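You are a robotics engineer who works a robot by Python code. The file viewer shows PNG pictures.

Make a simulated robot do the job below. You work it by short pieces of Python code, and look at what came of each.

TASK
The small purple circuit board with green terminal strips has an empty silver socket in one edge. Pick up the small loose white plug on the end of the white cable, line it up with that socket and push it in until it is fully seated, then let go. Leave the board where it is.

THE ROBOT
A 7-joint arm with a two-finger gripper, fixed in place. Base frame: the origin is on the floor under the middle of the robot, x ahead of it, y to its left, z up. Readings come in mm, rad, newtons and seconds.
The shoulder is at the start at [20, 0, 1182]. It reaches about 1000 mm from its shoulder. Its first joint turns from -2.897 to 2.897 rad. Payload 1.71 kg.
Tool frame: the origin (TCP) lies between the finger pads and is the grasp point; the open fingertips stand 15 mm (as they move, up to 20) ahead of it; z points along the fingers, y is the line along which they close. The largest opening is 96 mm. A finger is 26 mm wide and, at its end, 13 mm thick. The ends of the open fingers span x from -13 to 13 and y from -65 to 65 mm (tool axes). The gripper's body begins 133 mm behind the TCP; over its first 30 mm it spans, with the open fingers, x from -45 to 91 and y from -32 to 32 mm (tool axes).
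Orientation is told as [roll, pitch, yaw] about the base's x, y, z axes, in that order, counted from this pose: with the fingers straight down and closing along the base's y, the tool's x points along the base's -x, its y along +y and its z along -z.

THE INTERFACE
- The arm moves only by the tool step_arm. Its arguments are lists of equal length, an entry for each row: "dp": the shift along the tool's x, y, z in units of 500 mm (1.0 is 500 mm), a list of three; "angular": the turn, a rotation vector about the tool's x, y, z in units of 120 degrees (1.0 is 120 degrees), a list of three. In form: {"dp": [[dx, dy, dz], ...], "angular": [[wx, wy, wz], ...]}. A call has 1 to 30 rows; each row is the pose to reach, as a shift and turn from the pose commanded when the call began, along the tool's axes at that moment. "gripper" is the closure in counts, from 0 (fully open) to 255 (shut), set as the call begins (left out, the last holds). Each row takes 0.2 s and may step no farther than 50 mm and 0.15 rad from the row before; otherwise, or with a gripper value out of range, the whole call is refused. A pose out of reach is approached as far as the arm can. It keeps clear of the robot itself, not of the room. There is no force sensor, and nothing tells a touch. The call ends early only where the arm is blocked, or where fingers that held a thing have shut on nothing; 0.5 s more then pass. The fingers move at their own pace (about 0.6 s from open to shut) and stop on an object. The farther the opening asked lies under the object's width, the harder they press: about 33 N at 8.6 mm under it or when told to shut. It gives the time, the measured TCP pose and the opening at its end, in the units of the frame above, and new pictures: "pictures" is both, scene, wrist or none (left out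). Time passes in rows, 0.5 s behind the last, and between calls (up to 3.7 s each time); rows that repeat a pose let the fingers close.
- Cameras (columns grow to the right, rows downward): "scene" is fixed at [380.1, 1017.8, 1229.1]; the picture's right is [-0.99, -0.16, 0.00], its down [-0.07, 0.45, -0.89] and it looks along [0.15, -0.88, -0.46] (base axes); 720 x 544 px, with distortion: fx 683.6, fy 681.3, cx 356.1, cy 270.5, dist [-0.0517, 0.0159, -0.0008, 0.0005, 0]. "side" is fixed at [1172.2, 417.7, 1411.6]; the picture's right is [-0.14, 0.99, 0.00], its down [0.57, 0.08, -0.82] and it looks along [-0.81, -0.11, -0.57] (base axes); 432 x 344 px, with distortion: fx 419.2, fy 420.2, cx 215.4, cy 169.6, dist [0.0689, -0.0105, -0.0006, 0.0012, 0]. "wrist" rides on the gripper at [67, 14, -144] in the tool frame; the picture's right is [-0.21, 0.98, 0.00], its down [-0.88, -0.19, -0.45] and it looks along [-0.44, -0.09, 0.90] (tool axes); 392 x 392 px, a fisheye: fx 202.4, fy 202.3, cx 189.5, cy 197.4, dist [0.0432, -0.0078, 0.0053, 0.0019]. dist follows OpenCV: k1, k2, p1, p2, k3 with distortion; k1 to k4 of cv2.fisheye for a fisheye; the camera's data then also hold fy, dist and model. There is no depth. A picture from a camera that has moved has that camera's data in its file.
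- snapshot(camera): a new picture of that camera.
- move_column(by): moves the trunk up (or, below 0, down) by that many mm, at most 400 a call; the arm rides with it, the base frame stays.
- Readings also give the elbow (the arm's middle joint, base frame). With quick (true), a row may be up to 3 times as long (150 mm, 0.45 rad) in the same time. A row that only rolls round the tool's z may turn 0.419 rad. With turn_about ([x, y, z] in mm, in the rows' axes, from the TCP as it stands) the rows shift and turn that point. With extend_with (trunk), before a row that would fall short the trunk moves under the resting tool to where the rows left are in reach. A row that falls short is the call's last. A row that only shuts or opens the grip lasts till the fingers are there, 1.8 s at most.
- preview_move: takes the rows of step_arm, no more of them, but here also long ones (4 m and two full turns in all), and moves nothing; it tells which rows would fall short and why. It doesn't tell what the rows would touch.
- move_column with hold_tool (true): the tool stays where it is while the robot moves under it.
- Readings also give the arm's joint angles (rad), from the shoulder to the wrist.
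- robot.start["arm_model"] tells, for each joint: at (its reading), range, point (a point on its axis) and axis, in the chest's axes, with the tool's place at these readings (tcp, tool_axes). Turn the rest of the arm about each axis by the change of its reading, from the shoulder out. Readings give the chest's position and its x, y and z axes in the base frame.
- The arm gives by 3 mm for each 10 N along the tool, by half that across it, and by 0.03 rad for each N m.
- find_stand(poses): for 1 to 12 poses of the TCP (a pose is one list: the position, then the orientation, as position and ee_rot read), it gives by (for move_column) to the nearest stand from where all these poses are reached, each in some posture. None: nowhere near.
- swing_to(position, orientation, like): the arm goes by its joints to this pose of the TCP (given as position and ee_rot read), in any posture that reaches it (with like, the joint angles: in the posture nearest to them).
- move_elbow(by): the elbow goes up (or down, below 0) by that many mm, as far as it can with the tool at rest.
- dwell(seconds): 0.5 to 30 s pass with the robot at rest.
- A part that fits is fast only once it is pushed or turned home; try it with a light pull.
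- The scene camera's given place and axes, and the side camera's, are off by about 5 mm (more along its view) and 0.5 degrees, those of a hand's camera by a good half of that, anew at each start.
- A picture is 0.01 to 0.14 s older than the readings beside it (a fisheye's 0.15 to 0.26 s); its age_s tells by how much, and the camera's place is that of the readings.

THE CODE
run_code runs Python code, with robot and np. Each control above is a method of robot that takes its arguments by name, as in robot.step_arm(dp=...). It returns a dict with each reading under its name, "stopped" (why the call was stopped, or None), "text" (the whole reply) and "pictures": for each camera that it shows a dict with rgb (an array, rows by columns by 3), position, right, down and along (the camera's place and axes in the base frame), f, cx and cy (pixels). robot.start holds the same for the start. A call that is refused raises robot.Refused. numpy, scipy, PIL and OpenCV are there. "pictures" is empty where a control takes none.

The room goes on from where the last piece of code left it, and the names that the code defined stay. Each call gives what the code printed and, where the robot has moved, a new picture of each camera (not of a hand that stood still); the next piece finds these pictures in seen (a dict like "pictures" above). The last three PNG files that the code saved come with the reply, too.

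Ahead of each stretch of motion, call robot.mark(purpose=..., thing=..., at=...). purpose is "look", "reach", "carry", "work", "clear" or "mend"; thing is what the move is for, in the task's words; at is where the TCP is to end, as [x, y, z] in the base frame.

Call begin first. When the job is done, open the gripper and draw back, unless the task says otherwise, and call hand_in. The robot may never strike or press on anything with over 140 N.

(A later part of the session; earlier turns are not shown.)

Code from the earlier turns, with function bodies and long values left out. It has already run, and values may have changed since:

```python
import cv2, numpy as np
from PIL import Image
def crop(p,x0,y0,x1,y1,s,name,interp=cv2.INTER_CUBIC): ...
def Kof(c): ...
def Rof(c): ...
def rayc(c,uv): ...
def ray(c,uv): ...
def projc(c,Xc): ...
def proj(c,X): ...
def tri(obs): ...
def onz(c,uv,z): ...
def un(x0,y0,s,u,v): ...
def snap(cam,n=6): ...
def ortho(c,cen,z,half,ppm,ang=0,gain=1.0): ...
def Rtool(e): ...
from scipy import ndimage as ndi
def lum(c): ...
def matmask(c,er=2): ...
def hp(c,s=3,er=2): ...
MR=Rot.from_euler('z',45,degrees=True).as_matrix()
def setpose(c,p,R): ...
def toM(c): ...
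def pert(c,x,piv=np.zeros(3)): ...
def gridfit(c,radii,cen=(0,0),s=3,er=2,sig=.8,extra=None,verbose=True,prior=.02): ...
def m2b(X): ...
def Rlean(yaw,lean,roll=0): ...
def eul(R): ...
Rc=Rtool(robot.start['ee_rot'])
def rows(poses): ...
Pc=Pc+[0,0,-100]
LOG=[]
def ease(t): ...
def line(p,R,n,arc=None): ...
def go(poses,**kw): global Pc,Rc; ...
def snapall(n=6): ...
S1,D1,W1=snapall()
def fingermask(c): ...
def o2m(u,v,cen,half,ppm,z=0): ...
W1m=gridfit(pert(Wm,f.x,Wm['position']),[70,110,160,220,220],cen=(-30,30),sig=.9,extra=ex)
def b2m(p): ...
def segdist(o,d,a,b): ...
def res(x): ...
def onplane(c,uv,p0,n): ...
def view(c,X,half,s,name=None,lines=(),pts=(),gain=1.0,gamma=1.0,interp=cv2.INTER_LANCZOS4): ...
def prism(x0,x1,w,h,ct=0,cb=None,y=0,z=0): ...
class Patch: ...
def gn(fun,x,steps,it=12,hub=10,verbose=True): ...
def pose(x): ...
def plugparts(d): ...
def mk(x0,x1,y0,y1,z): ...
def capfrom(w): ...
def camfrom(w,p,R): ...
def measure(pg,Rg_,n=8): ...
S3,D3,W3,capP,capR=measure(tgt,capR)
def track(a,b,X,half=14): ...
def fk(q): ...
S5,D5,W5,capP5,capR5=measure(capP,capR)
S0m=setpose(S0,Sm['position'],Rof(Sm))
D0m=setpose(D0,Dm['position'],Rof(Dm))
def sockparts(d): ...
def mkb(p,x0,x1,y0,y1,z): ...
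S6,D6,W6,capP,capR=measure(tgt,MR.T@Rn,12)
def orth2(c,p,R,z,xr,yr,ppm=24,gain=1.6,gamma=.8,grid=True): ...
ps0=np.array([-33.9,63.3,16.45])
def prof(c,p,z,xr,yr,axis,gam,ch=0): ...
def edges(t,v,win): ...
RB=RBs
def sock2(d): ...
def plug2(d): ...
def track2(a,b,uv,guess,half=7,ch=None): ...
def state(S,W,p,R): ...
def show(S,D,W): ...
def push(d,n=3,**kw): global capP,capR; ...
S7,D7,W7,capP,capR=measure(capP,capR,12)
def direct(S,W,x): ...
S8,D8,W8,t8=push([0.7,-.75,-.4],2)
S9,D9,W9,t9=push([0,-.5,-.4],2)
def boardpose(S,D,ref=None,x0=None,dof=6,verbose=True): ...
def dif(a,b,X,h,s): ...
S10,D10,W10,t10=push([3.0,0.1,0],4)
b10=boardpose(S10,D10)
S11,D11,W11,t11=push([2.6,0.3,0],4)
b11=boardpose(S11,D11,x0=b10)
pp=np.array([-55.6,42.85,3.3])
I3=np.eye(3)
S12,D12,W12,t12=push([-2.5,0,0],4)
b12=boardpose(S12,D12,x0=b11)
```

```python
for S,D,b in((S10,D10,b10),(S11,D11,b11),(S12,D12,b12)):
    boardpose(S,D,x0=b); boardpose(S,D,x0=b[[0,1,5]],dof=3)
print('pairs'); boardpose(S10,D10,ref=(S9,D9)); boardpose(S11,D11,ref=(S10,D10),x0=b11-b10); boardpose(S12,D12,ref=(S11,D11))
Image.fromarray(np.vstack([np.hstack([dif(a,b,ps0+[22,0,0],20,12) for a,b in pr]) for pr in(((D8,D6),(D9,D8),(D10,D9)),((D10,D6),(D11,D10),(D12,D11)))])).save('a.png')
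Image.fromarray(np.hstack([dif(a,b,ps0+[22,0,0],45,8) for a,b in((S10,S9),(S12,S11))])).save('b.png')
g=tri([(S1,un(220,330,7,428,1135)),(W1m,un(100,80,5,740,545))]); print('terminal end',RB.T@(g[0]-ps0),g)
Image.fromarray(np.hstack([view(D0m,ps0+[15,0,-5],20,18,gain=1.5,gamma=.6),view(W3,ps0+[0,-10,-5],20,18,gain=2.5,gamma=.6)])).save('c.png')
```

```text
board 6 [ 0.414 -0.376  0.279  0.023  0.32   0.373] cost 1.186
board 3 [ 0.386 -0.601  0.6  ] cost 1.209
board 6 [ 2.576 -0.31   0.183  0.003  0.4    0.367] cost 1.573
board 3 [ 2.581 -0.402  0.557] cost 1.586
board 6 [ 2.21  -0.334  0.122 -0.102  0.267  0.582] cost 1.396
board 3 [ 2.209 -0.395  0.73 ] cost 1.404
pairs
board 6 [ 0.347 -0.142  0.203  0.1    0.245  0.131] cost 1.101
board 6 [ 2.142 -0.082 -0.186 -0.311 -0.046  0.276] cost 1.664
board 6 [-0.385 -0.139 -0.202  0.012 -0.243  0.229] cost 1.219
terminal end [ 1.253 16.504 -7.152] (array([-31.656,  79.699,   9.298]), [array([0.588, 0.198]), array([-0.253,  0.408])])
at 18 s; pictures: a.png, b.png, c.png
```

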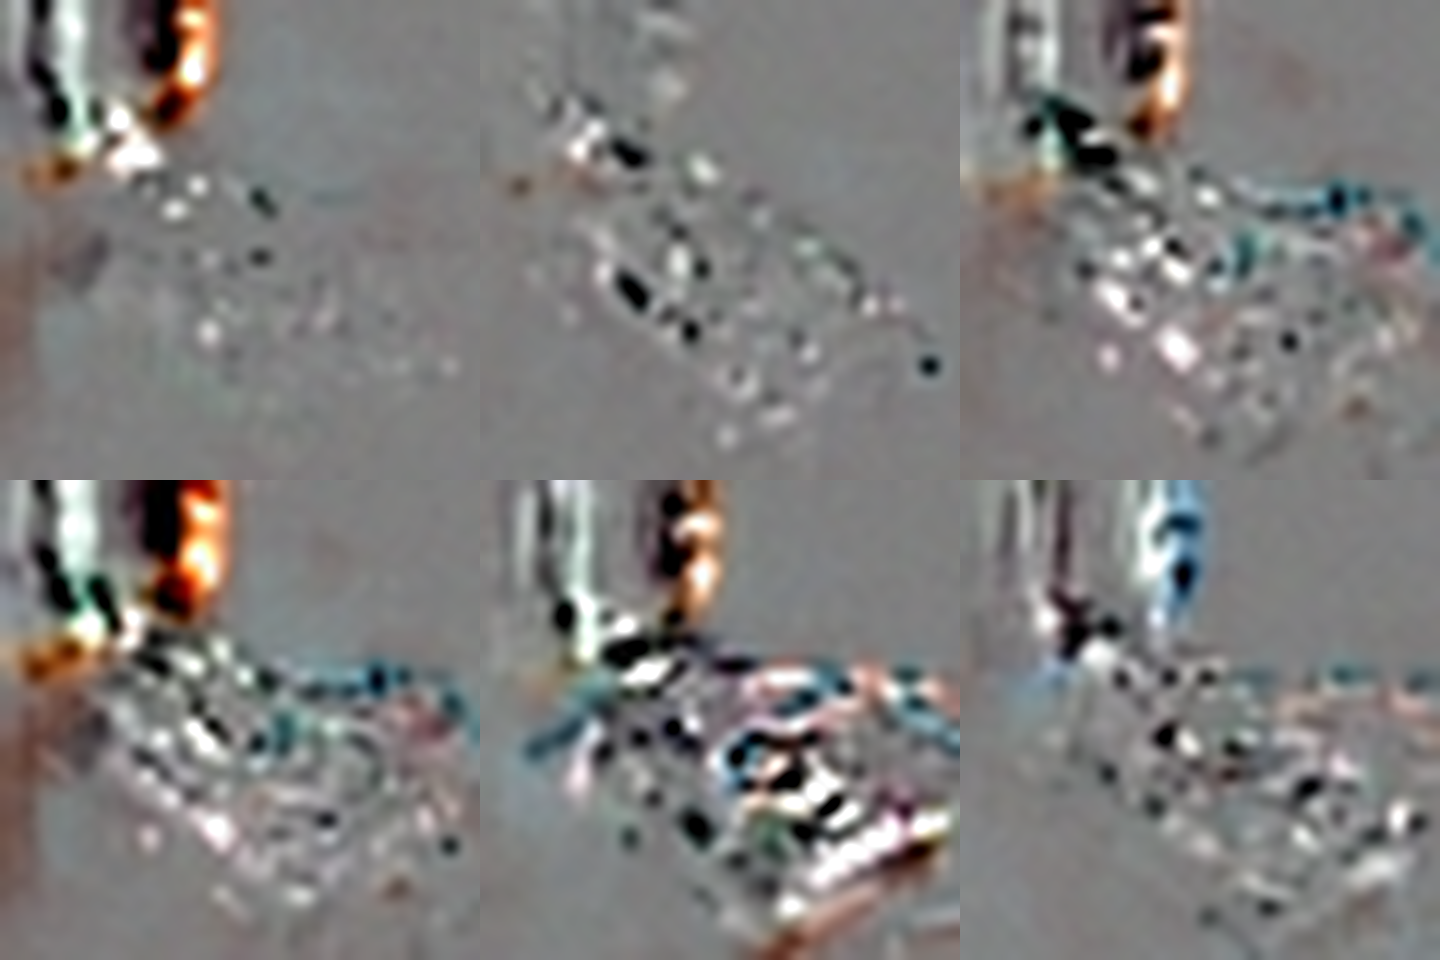

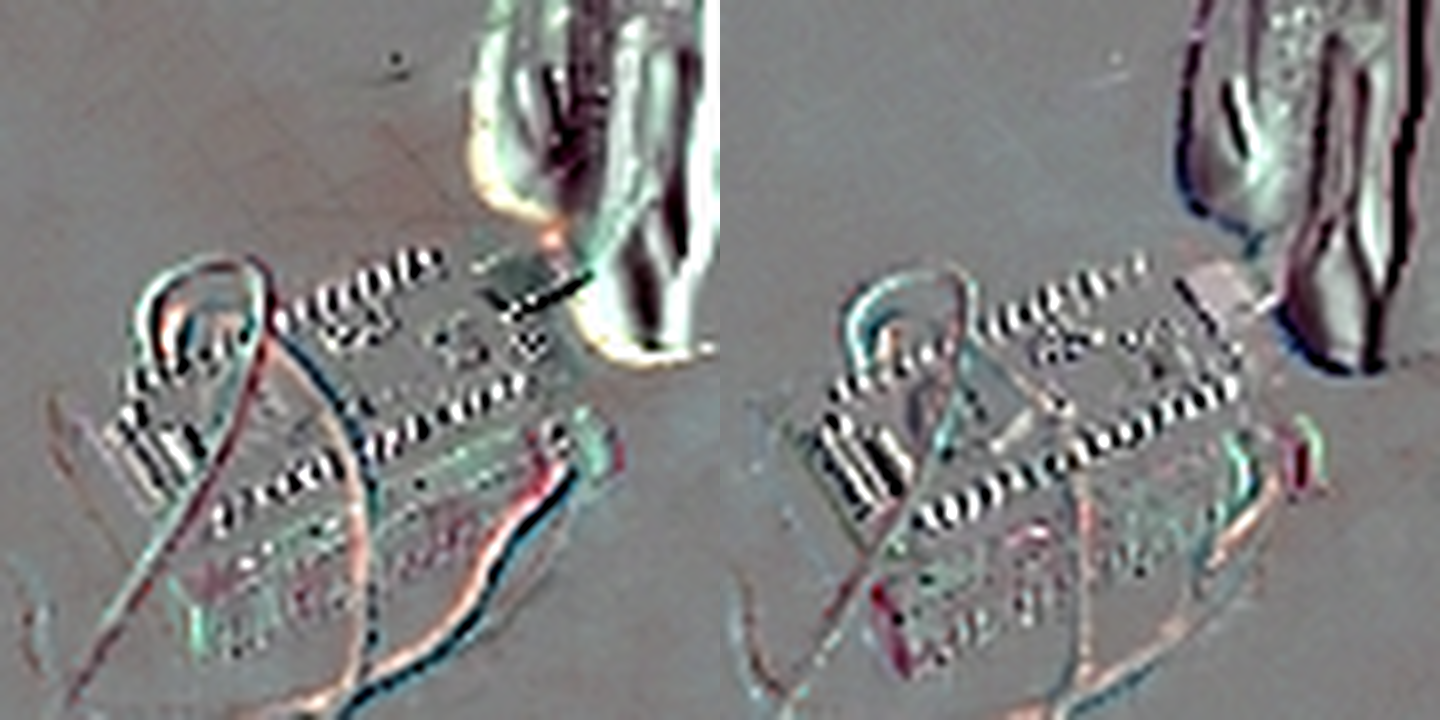

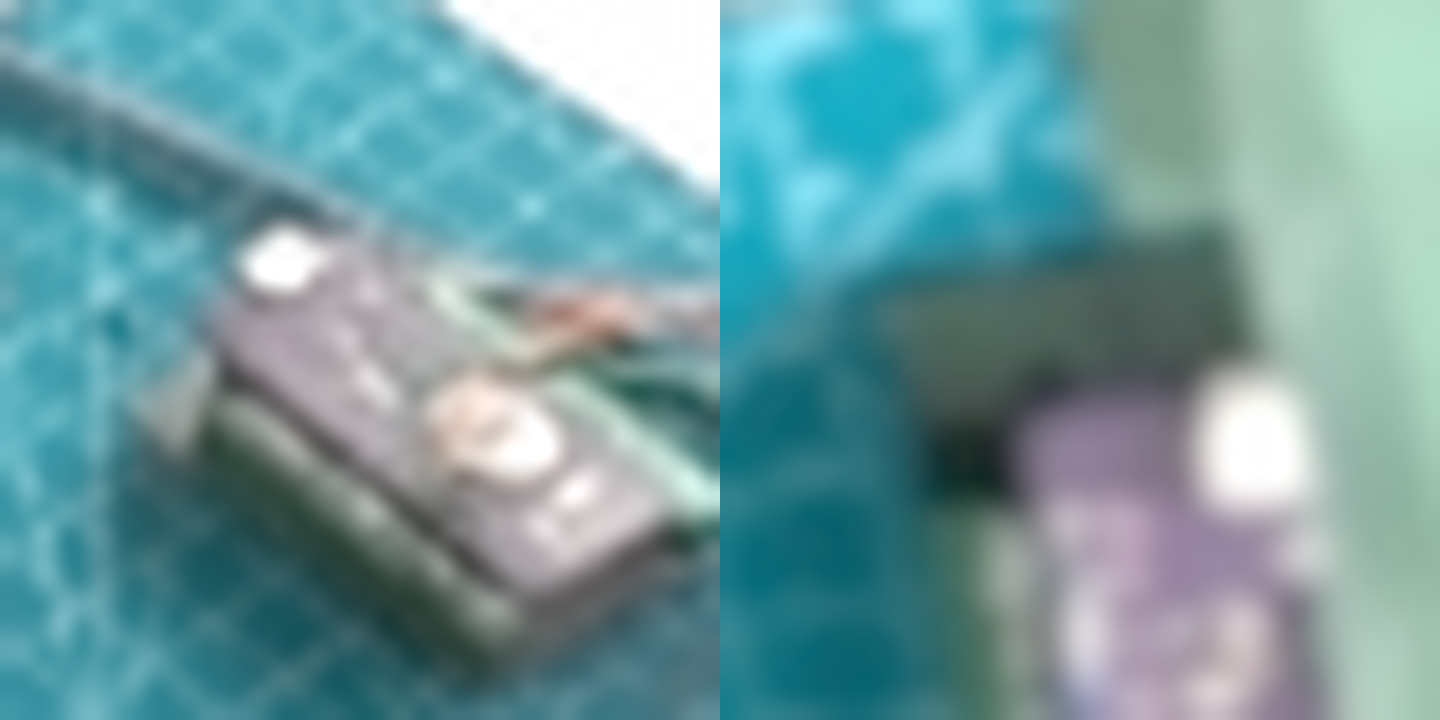

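```python
def pushpath(L,**kw):
    global capP,capR
    r=go([(Pc+MR@RB@np.array(d,float),Rc) for d in L],**kw)
    S,D,W,capP,capR=measure(capP+RB@(np.array(L[-1],float)*[.7,.7,.2]),capR,12)
    t=state(S,W,capP,capR); LOG[-1]['tip']=t; show(S,D,W); return S,D,W,t
robot.mark(purpose='work',thing='white plug into the silver socket',at=[float(x) for x in Pc+MR@RB@[4.2,0,-1.3]])
S13,D13,W13,t13=pushpath([[.5,0,-.6],[1.2,0,-1.1],[2.0,.05,-1.3],[2.8,.1,-1.3],[3.6,.1,-1.3],[4.2,.1,-1.3]])
b13=boardpose(S13,D13,x0=b12); c13=boardpose(S13,D13,x0=[t13[0]-2.45,-.4,.6],dof=3)
print('depth',t13[0]+1.1-b13[0],t13[0]+1.1-c13[0], 'plug in grip',track2(W6,W13,(184,166),[0,0],5,0))
```

```text
time: 19.3
position: [519.0, 567.9, 816.6]
ee_rot: [-0.001, -0.123, 0.721]
finger_gap: 10.9
joint angles: [-0.829, 1.22, 0.133, 0.782, -0.185, 1.016, 0.234]
elbow: [278.8, 292.1, 1184.6]
joints allow a turn about the tool's z of: [2.967, -3.316]
trunk travel left (down, up): [-162.0, 224.0]
chest position: [17.6, -0.4, 1081.0]
chest axes: [[0.9999, 0.0, -0.0164], [0.0, 1.0, 0.0002], [0.0164, -0.0002, 0.9999]]
cmd [521.115 567.804 814.1  ] [ 0.    -0.122  0.725] stopped None
cc 0.826 cap [-45.168  64.761  20.553] exp [-44.598  64.164  20.822] rpy [-0.07  -7.171 -3.465] cam [-125.727   83.792  163.587]
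tip(wrist only) [ 6.323 -0.044 -0.998] tip(fused) [ 6.123  0.039 -0.814] resid [array([-0.084, -0.053]), array([ 0.054, -0.084])] E [ 0.315 -0.133  0.293 -0.376  0.493 -0.111] board shift px [-3.425  1.59  -3.349  2.298]
board 6 [ 3.486  0.096  0.026 -0.14   0.126  0.484] cost 1.717
board 3 [3.501 0.096 0.529] cost 1.721
depth 3.7373845834434647 3.722456528848475 plug in grip [-0.013 -0.058]
at 19 s; pictures: scene, wrist, side, a.png, b.png
```

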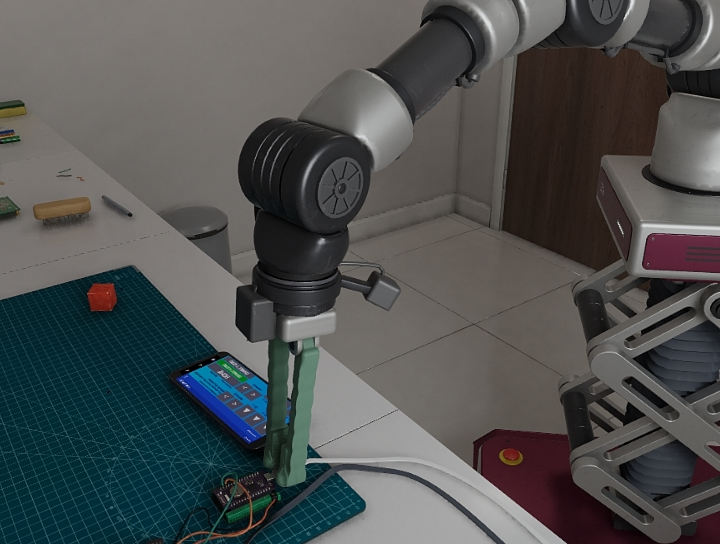

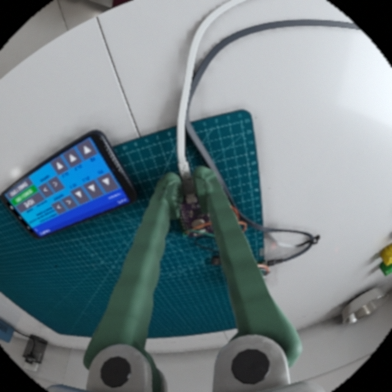

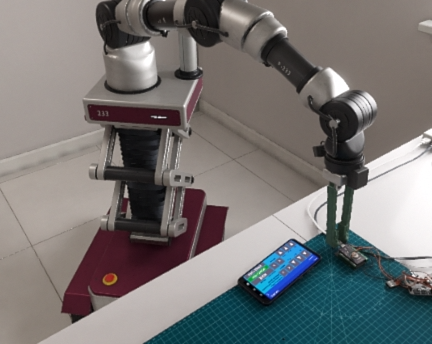

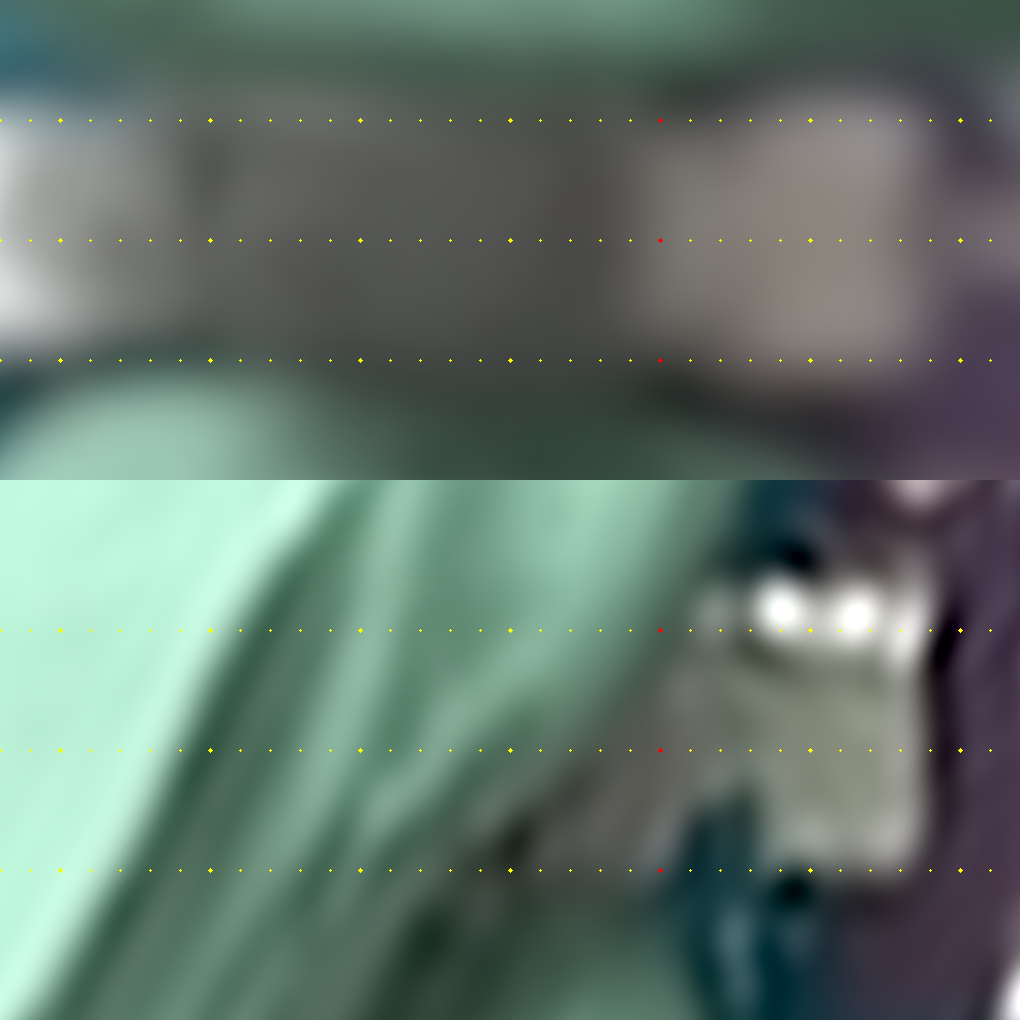

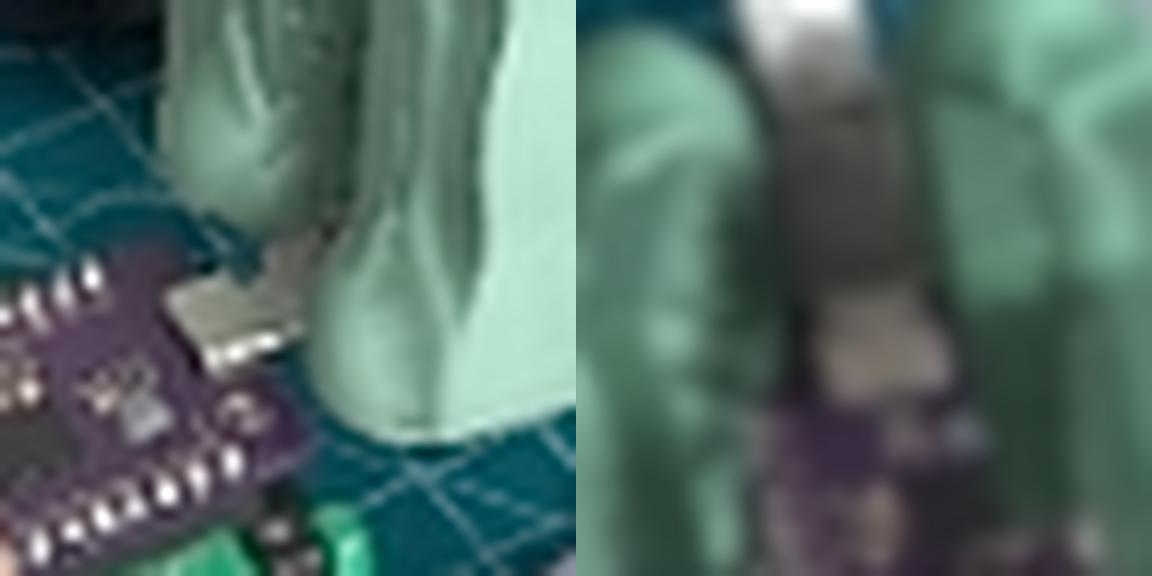

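```python
robot.mark(purpose='work',thing='white plug: light pull to check it is seated',at=[float(x) for x in Pc+MR@RB@[-2.8,0,1.0]])
S14,D14,W14,t14=pushpath([[-.3,0,.6],[-.9,0,1.0],[-1.6,0,1.0],[-2.3,0,1.0],[-2.8,0,1.0]])
for x0 in([t14[0]-2.6,0,.5],c13):
    c14=boardpose(S14,D14,x0=x0,dof=3); print('depth',t14[0]+1.1-c14[0])
b14=boardpose(S14,D14,x0=[c14[0],c14[1],0,0,0,c14[2]])
print('plug in grip',track2(W6,W14,(184,166),[0,0],5,0))
```

```text
time: 20.5
position: [518.9, 565.8, 819.0]
ee_rot: [-0.001, -0.126, 0.721]
finger_gap: 10.9
joint angles: [-0.827, 1.211, 0.131, 0.803, -0.185, 1.004, 0.234]
elbow: [279.5, 290.8, 1187.7]
joints allow a turn about the tool's z of: [2.967, -3.316]
trunk travel left (down, up): [-162.0, 224.0]
chest position: [17.8, -0.1, 1081.0]
chest axes: [[0.9999, 0.0, -0.0166], [0.0, 1.0, -0.0001], [0.0166, 0.0001, 0.9999]]
cmd [519.019 565.947 815.1  ] [ 0.    -0.122  0.725] stopped None
cc 0.83 cap [-45.86   64.209  20.848] exp [-47.124  64.879  20.753] rpy [-0.022 -7.246 -3.449] cam [-126.618   83.103  163.787]
tip(wrist only) [ 5.673 -0.625 -0.681] tip(fused) [ 4.962 -0.367  0.047] resid [array([-0.243, -0.153]), array([ 0.156, -0.243])] E [ 1.038 -0.593  0.972 -0.789  1.211 -0.492] board shift px [-3.543  1.376 -3.305  2.2  ]
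board 3 [ 3.445 -0.318  1.118] cost 1.724
depth 2.617205697716859
board 3 [ 3.445 -0.318  1.117] cost 1.724
depth 2.617143708919322
board 6 [ 3.421 -0.394 -0.067 -0.19   0.005  1.161] cost 1.718
plug in grip [-0.011 -0.035]
at 21 s; pictures: scene, wrist, side, a.png, b.png
```

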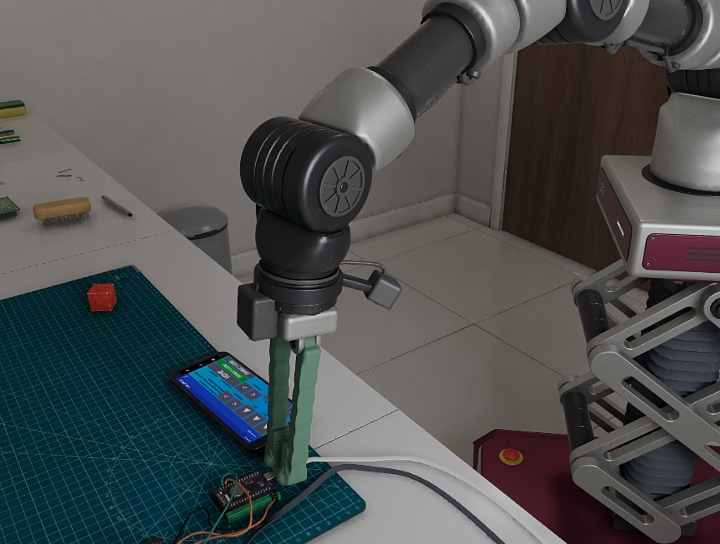

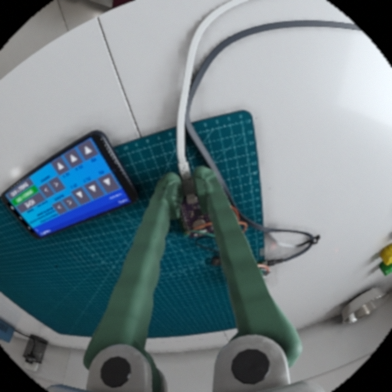

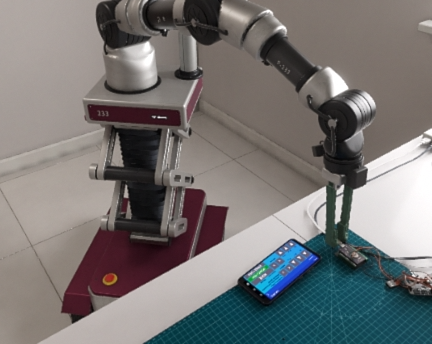

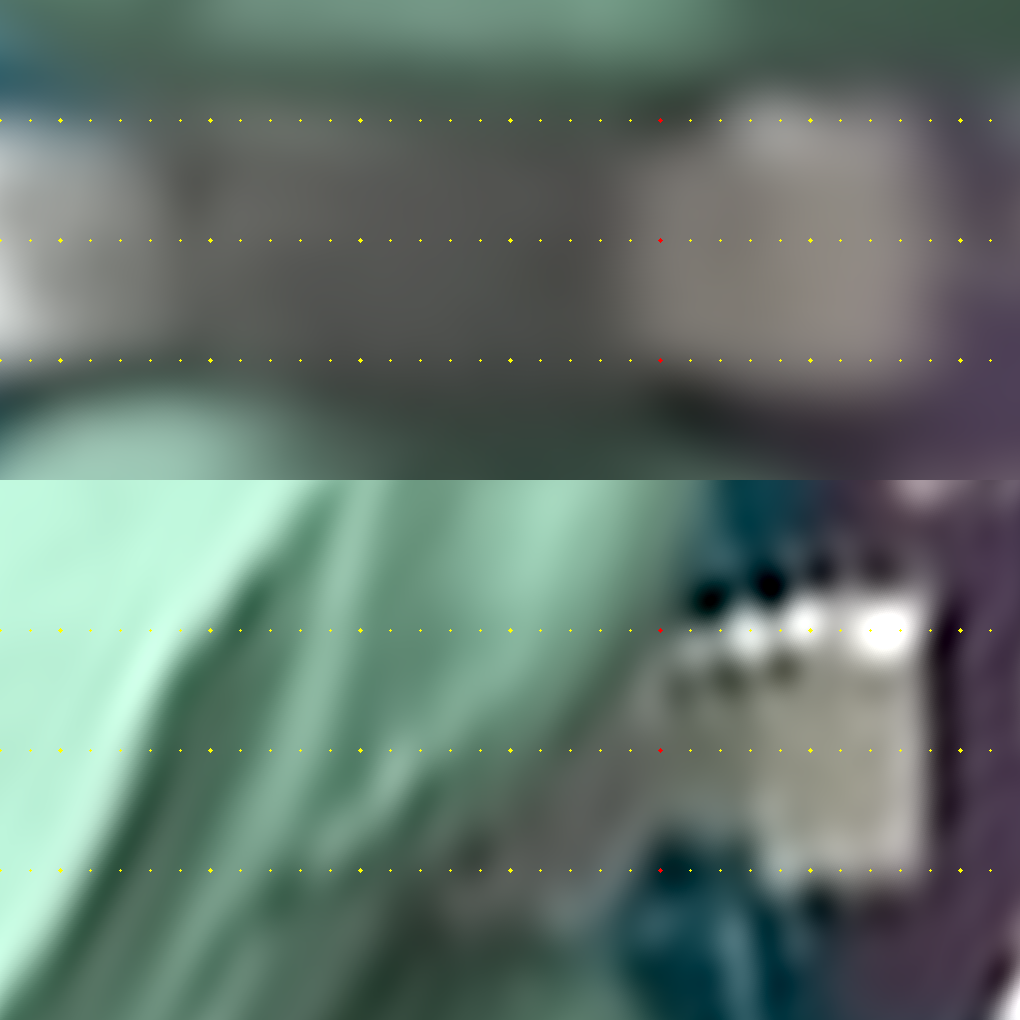

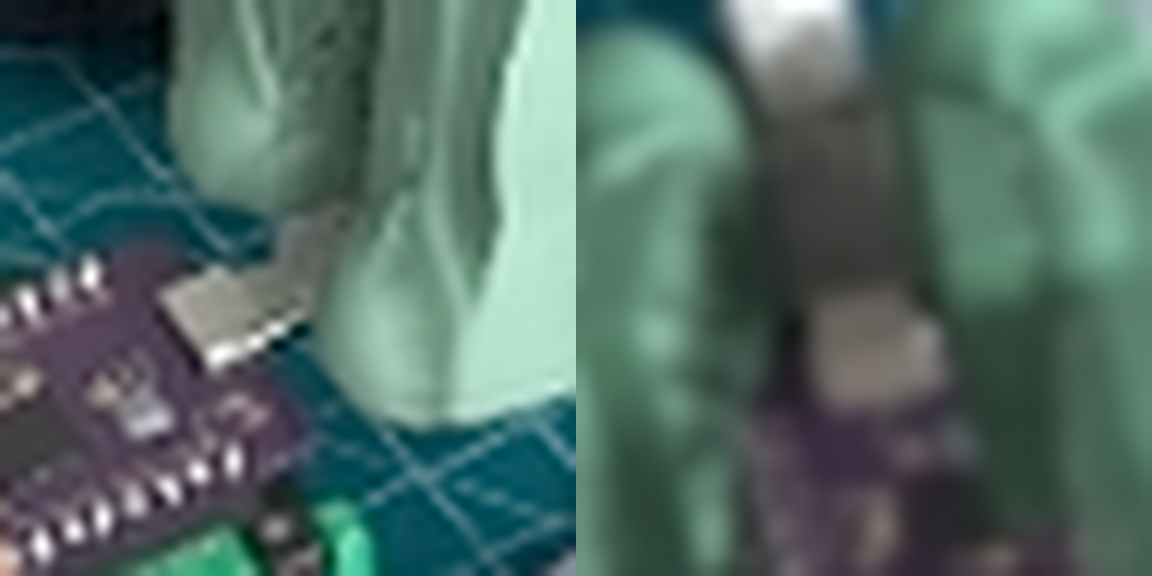

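```python
robot.mark(purpose='work',thing='white plug into the silver socket',at=[float(x) for x in Pc+MR@RB@[4.2,0,-3.0]])
S15,D15,W15,t15=pushpath([[.6,0,-.6],[1.3,0,-1.6],[1.9,0,-2.5],[2.5,0,-3.0],[3.1,0,-3.0],[3.7,0,-3.0],[4.2,0,-3.0]])
def report(S,D,W,t,cprev):
    cs=[boardpose(S,D,x0=x0,dof=3) for x0 in(cprev,[t[0]-2.8,cprev[1],cprev[2]])]; c=cs[0]
    boardpose(S,D,x0=[c[0],c[1],0,0,0,c[2]])
    print('depth',[t[0]+1.1-k[0] for k in cs],'plug in grip',track2(W6,W,(184,166),[0,0],5,0),track2(W6,W,(187,179),[0,0],3,0)); return c
c15=report(S15,D15,W15,t15,c14)
```

```text
time: 22.0
position: [519.8, 568.8, 817.2]
ee_rot: [-0.001, -0.126, 0.721]
finger_gap: 8.7
joint angles: [-0.829, 1.225, 0.133, 0.775, -0.183, 1.018, 0.232]
elbow: [280.0, 291.4, 1186.2]
joints allow a turn about the tool's z of: [2.967, -3.316]
trunk travel left (down, up): [-162.0, 224.0]
chest position: [17.5, -0.4, 1081.0]
chest axes: [[0.9999, 0.0, -0.0163], [0.0, 1.0, 0.0002], [0.0163, -0.0002, 0.9999]]
cmd [522.162 568.733 812.1  ] [ 0.    -0.122  0.725] stopped None
cc 0.828 cap [-44.188  64.461  19.774] exp [-42.925  64.032  20.248] rpy [-0.035 -7.301 -3.46 ] cam [-125.079   83.411  162.631]
tip(wrist only) [ 7.331 -0.278 -1.737] tip(fused) [ 7.257 -0.37  -1.403] resid [array([0.165, 0.104]), array([-0.105,  0.164])] E [-0.302 -1.326  0.399 -0.48  -0.161 -0.235] board shift px [-4.03  -0.361 -4.222 -5.157]
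board 3 [ 3.412 -0.544  1.543] cost 4.187
board 3 [ 3.284 -0.567 -0.403] cost 4.164
board 6 [  3.742  -0.617  -0.653  -0.896 -11.239   0.95 ] cost 2.462
depth [np.float64(4.944900835532486), np.float64(5.0729697926070765)] plug in grip [ 0.048 -2.165] [-0.883 -7.493]
at 22 s; pictures: scene, wrist, side, a.png, b.png
```

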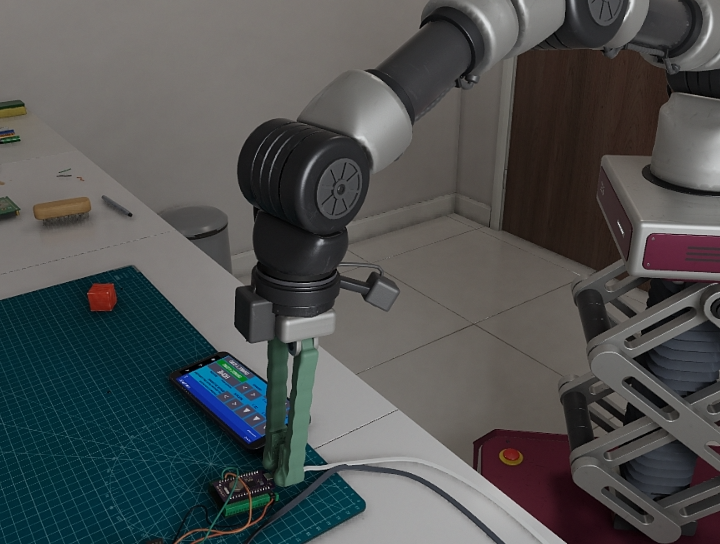

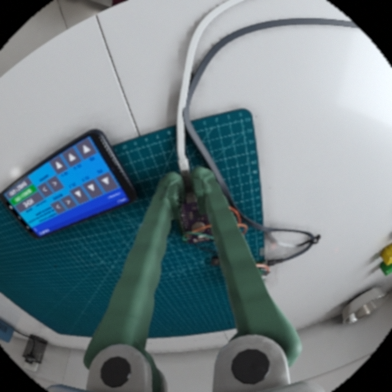

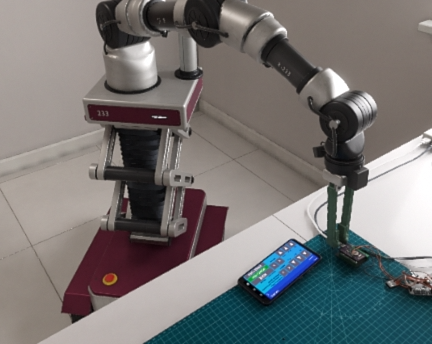

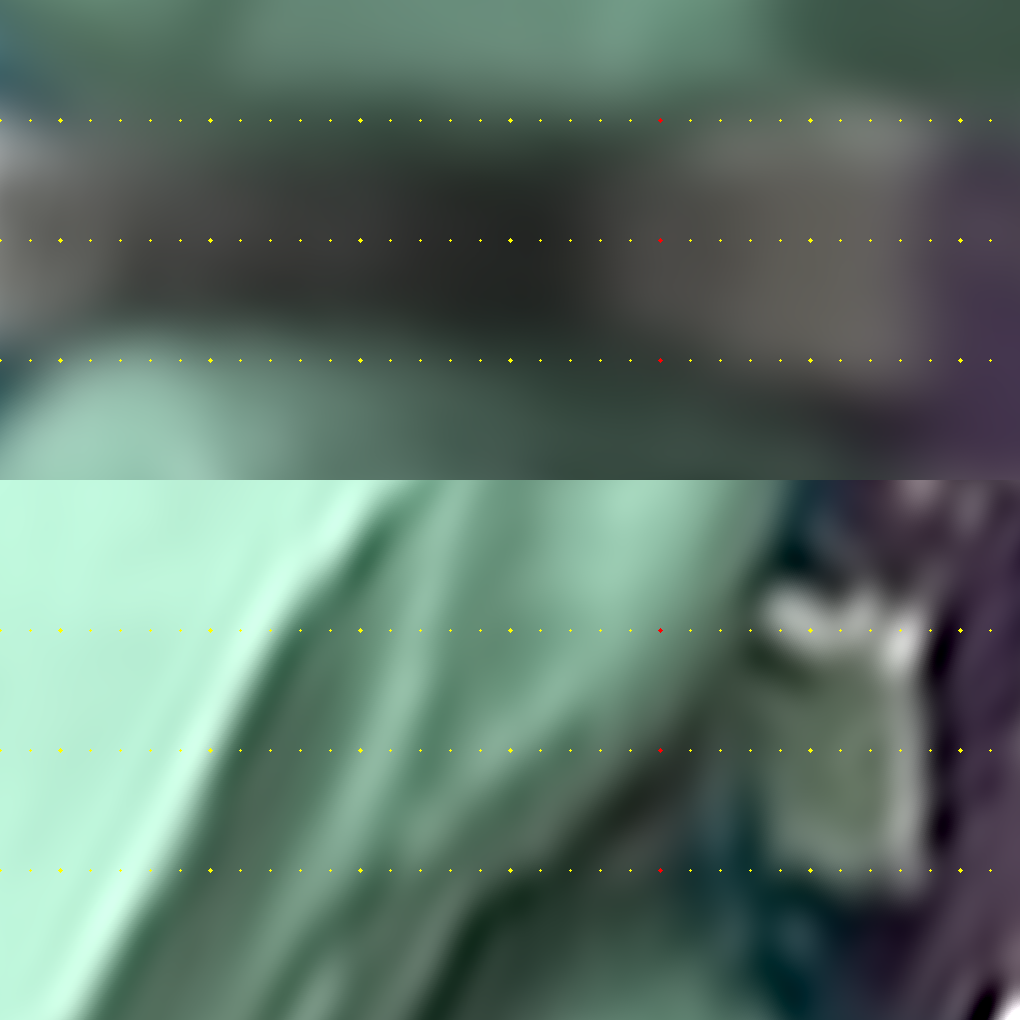

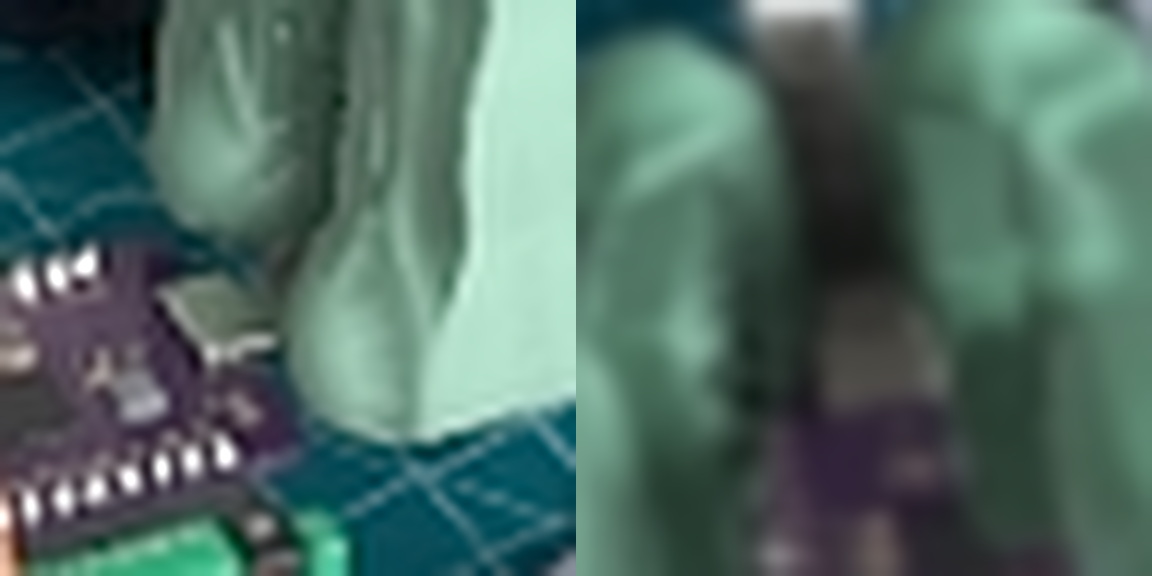

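```python
S15b,D15b,W15b,capP,capR=measure(capP,capR,16)
b15=boardpose(S15b,D15b,x0=[3.7,-.6,-.6,-.9,-11.2,1])
Image.fromarray(np.hstack([view(s,ps0+[-5,0,0],60,6,gain=1.7,gamma=.7) for s in(S13,S15b)])).save('a.png')
Image.fromarray(np.hstack([view(s,ps0+[5,0,0],30,12,gain=1.3,gamma=.7) for s in(D13,D15b)])).save('b.png')
Image.fromarray(np.vstack([orth2(w,ps0,RB,1.1,(-45,16),10,22,2.2,.7) for w in(W13,W15b)])).save('c.png')
```

```text
cc 0.828 cap [-44.188  64.459  19.772] exp [-44.188  64.461  19.774] rpy [-0.034 -7.303 -3.46 ] cam [-125.084   83.407  162.626]
board 6 [  3.744  -0.62   -0.647  -0.893 -11.228   0.943] cost 2.459
at 22 s; pictures: a.png, b.png, c.png
```

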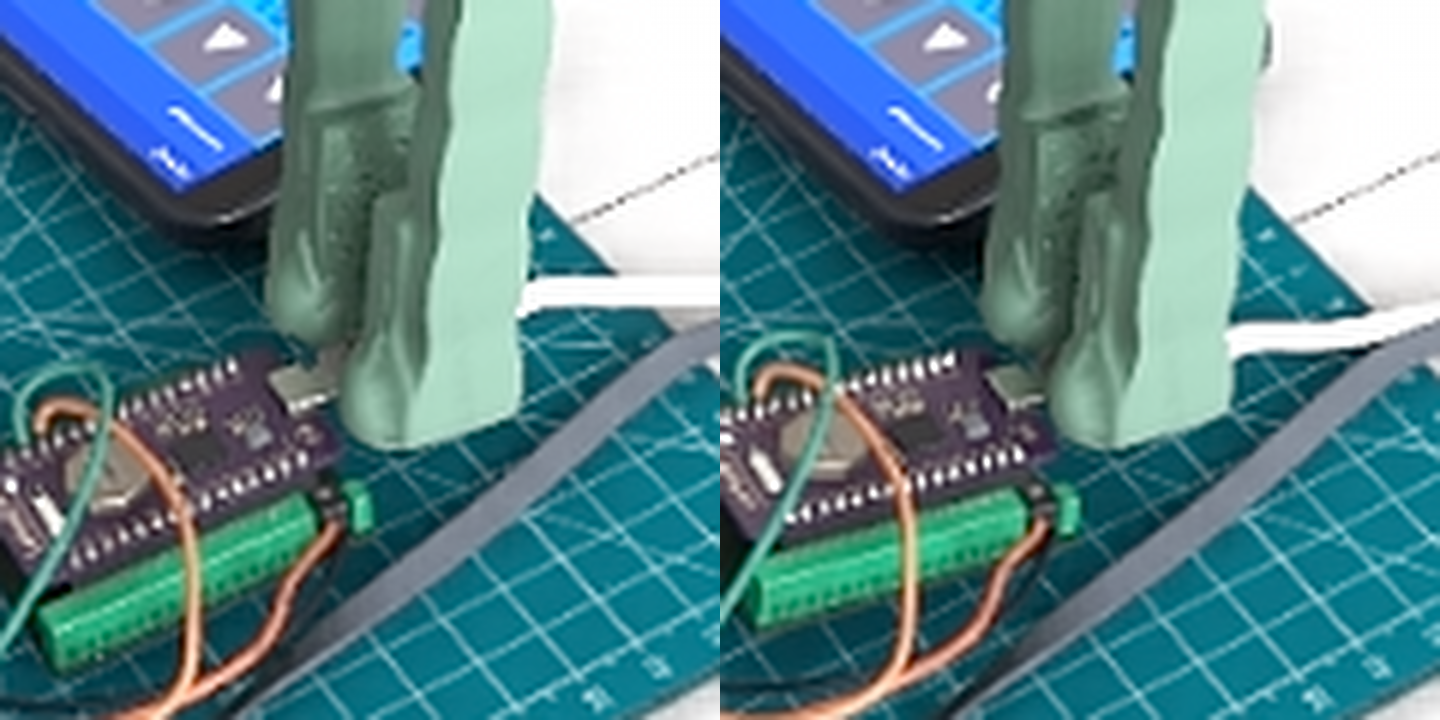

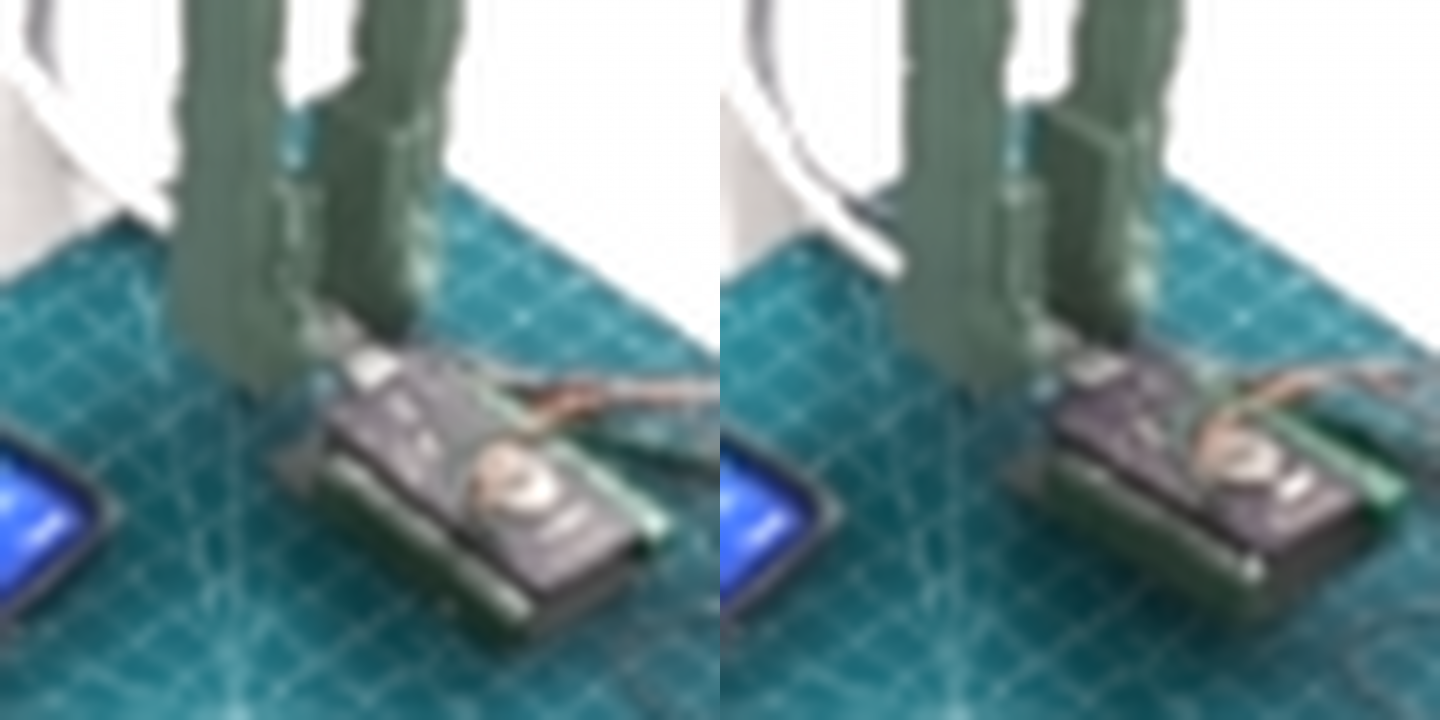

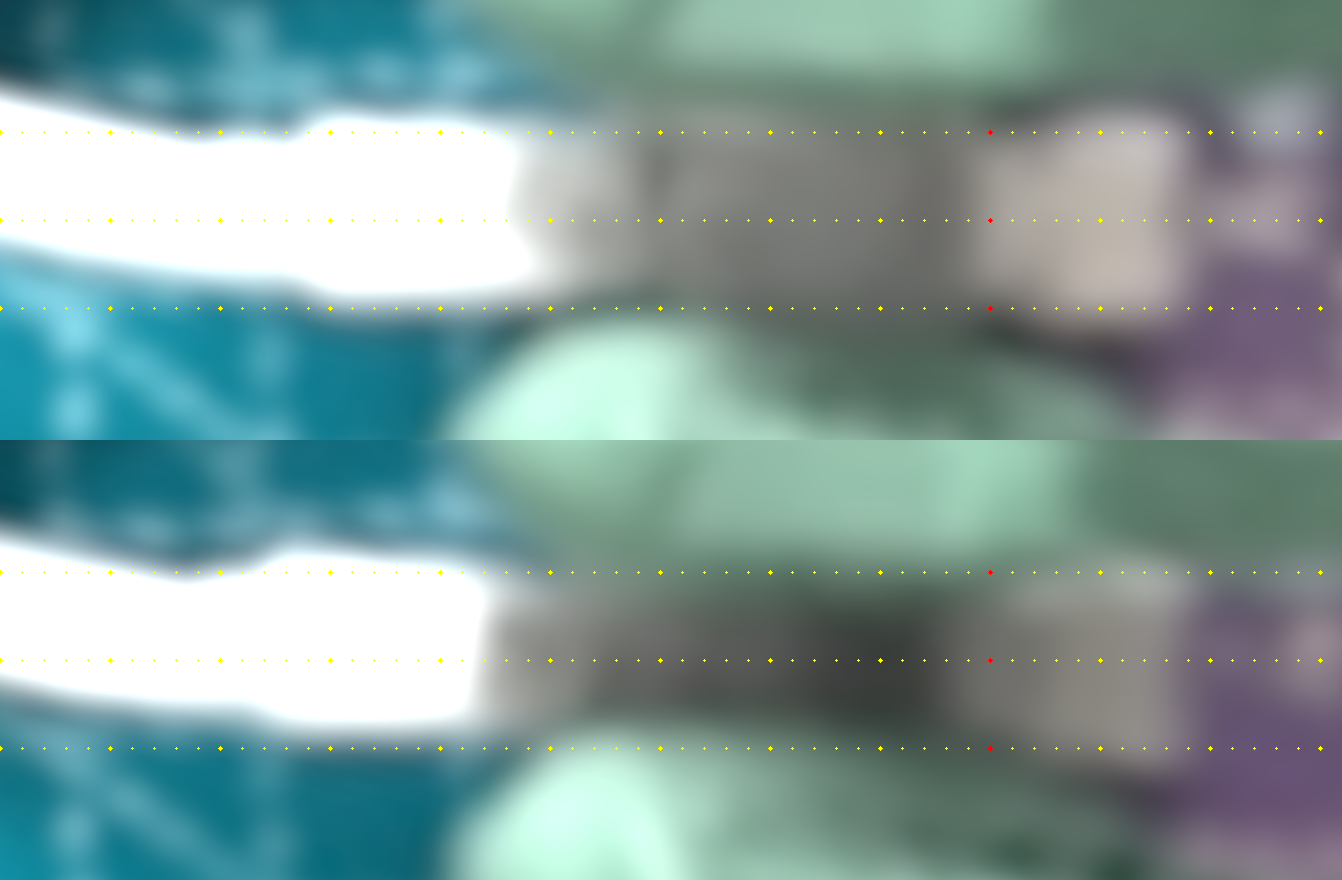

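```python
def cable(c,xs,z,yr=(-14,16)):
    o=[]
    for x in xs:
        t,v=prof(c,ps0,z,(x-.3,x+.3),yr,1,1.6); v=np.clip(v-.5*v.max(),0,None); lab,n=ndi.label(v>0); k=lab==lab[v.argmax()]
        o.append([x,(t[k].min()+t[k].max())/2,z,t[k].max()-t[k].min()])
    return np.array(o)
rowsim=[]
for nm,S,D,W,z in(('0',S0m,D0m,W3,None),('6',S6,D6,W6,0),('13',S13,D13,W13,-.8),('15',S15b,D15b,W15b,-9)):
    if z is None: rowsim.append(np.hstack([orth2(c,pp,I3,0,(-60,-20),12,12,1.2) for c in(S,D,W)]))
    else:
        x={'6':-4.5,'13':6.6,'15':6.6}[nm]; rowsim.append(np.hstack([orth2(c,ps0+RB@[x,0,0],RB,z,(-60,-20),12,12,1.2) for c in(S,D,W)]))
Image.fromarray(np.vstack(rowsim)).save('a.png')
```

```text
at 22 s; pictures: a.png
```

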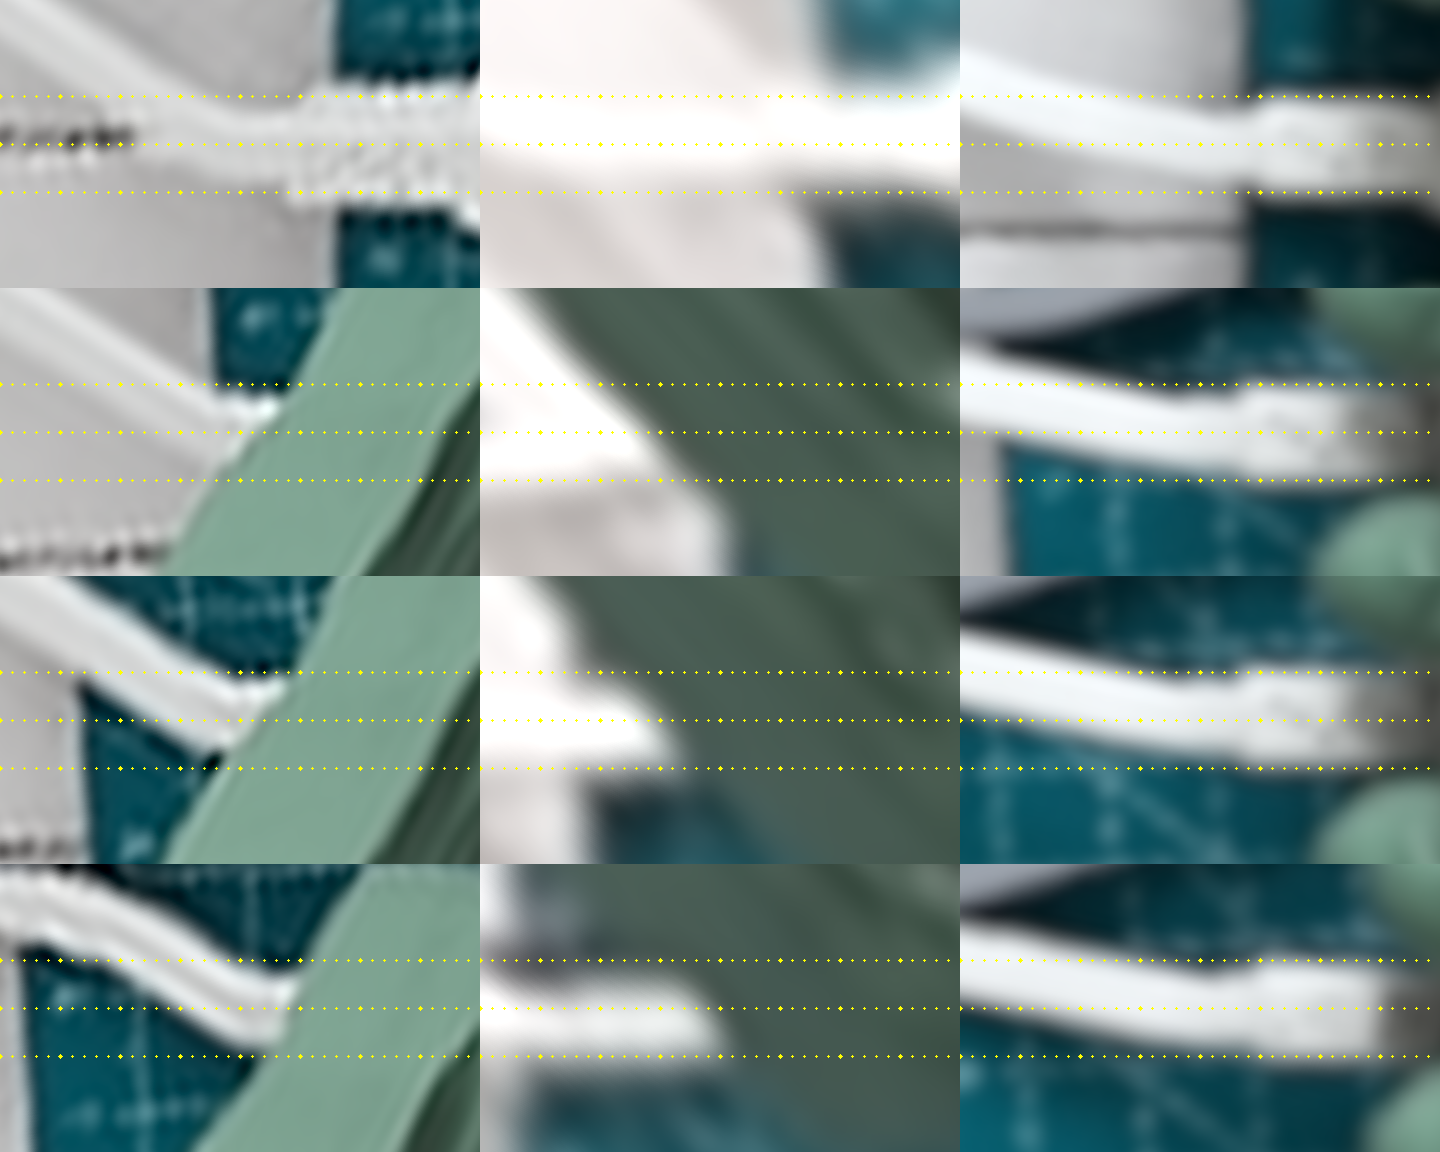

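```python
robot.mark(purpose='mend',thing='white plug and tipped purple circuit board',at=[float(x) for x in Pc+MR@RB@[1.0,0,2.4]])
S16,D16,W16,t16=pushpath([[.3,0,.6],[.7,0,1.3],[1.0,0,2.0],[1.0,0,2.4]])
def bsearch(S,D,xs,ps,y=-.6,yaw=1):
    return [boardpose(S,D,x0=[x,y,0,0,p,yaw]) for x in xs for p in ps]
_=bsearch(S16,D16,(4.5,6.5),(-9,-6,-3,0))
def wide(S,D,W):
    Image.fromarray(np.hstack([view(S,ps0+[-2,0,0],60,6,gain=1.7,gamma=.7),view(D,ps0+[5,0,0],30,12,gain=1.3,gamma=.7)])).save('c.png')
wide(S16,D16,W16)
```

```text
time: 23.4
position: [521.3, 569.4, 818.4]
ee_rot: [-0.001, -0.123, 0.72]
finger_gap: 8.9
joint angles: [-0.829, 1.232, 0.133, 0.756, -0.183, 1.03, 0.229]
elbow: [280.7, 295.2, 1180.8]
joints allow a turn about the tool's z of: [2.967, -3.316]
trunk travel left (down, up): [-162.0, 224.0]
chest position: [17.8, -0.2, 1081.0]
chest axes: [[0.9999, 0.0, -0.0166], [0.0, 1.0, 0.0], [0.0166, 0.0, 0.9999]]
cmd [522.911 569.396 814.5  ] [ 0.    -0.122  0.725] stopped None
cc 0.819 cap [-41.752  64.232  20.418] exp [-43.489  64.417  20.252] rpy [-0.039 -7.166 -3.455] cam [-122.307   83.166  163.467]
tip(wrist only) [ 9.764 -0.359 -1.135] tip(fused) [ 9.57  -0.289 -0.936] resid [array([-0.066, -0.041]), array([ 0.042, -0.066])] E [ 0.156 -1.079  0.781 -0.158  0.283 -0.163] board shift px [-6.284  0.515 -6.226 -3.79 ]
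board 6 [  5.648  -0.358  -0.521  -0.991 -10.681   0.526] cost 2.500
board 6 [  5.648  -0.358  -0.521  -0.991 -10.681   0.526] cost 2.500
board 6 [  5.648  -0.358  -0.521  -0.991 -10.681   0.526] cost 2.500
board 6 [  5.648  -0.358  -0.521  -0.991 -10.681   0.526] cost 2.500
board 6 [  5.648  -0.358  -0.52   -0.99  -10.681   0.525] cost 2.500
board 6 [  5.648  -0.358  -0.521  -0.99  -10.682   0.526] cost 2.500
board 6 [  5.648  -0.358  -0.521  -0.991 -10.681   0.526] cost 2.500
board 6 [  5.648  -0.358  -0.521  -0.991 -10.681   0.526] cost 2.500
at 23 s; pictures: scene, wrist, side, a.png, b.png, c.png
```

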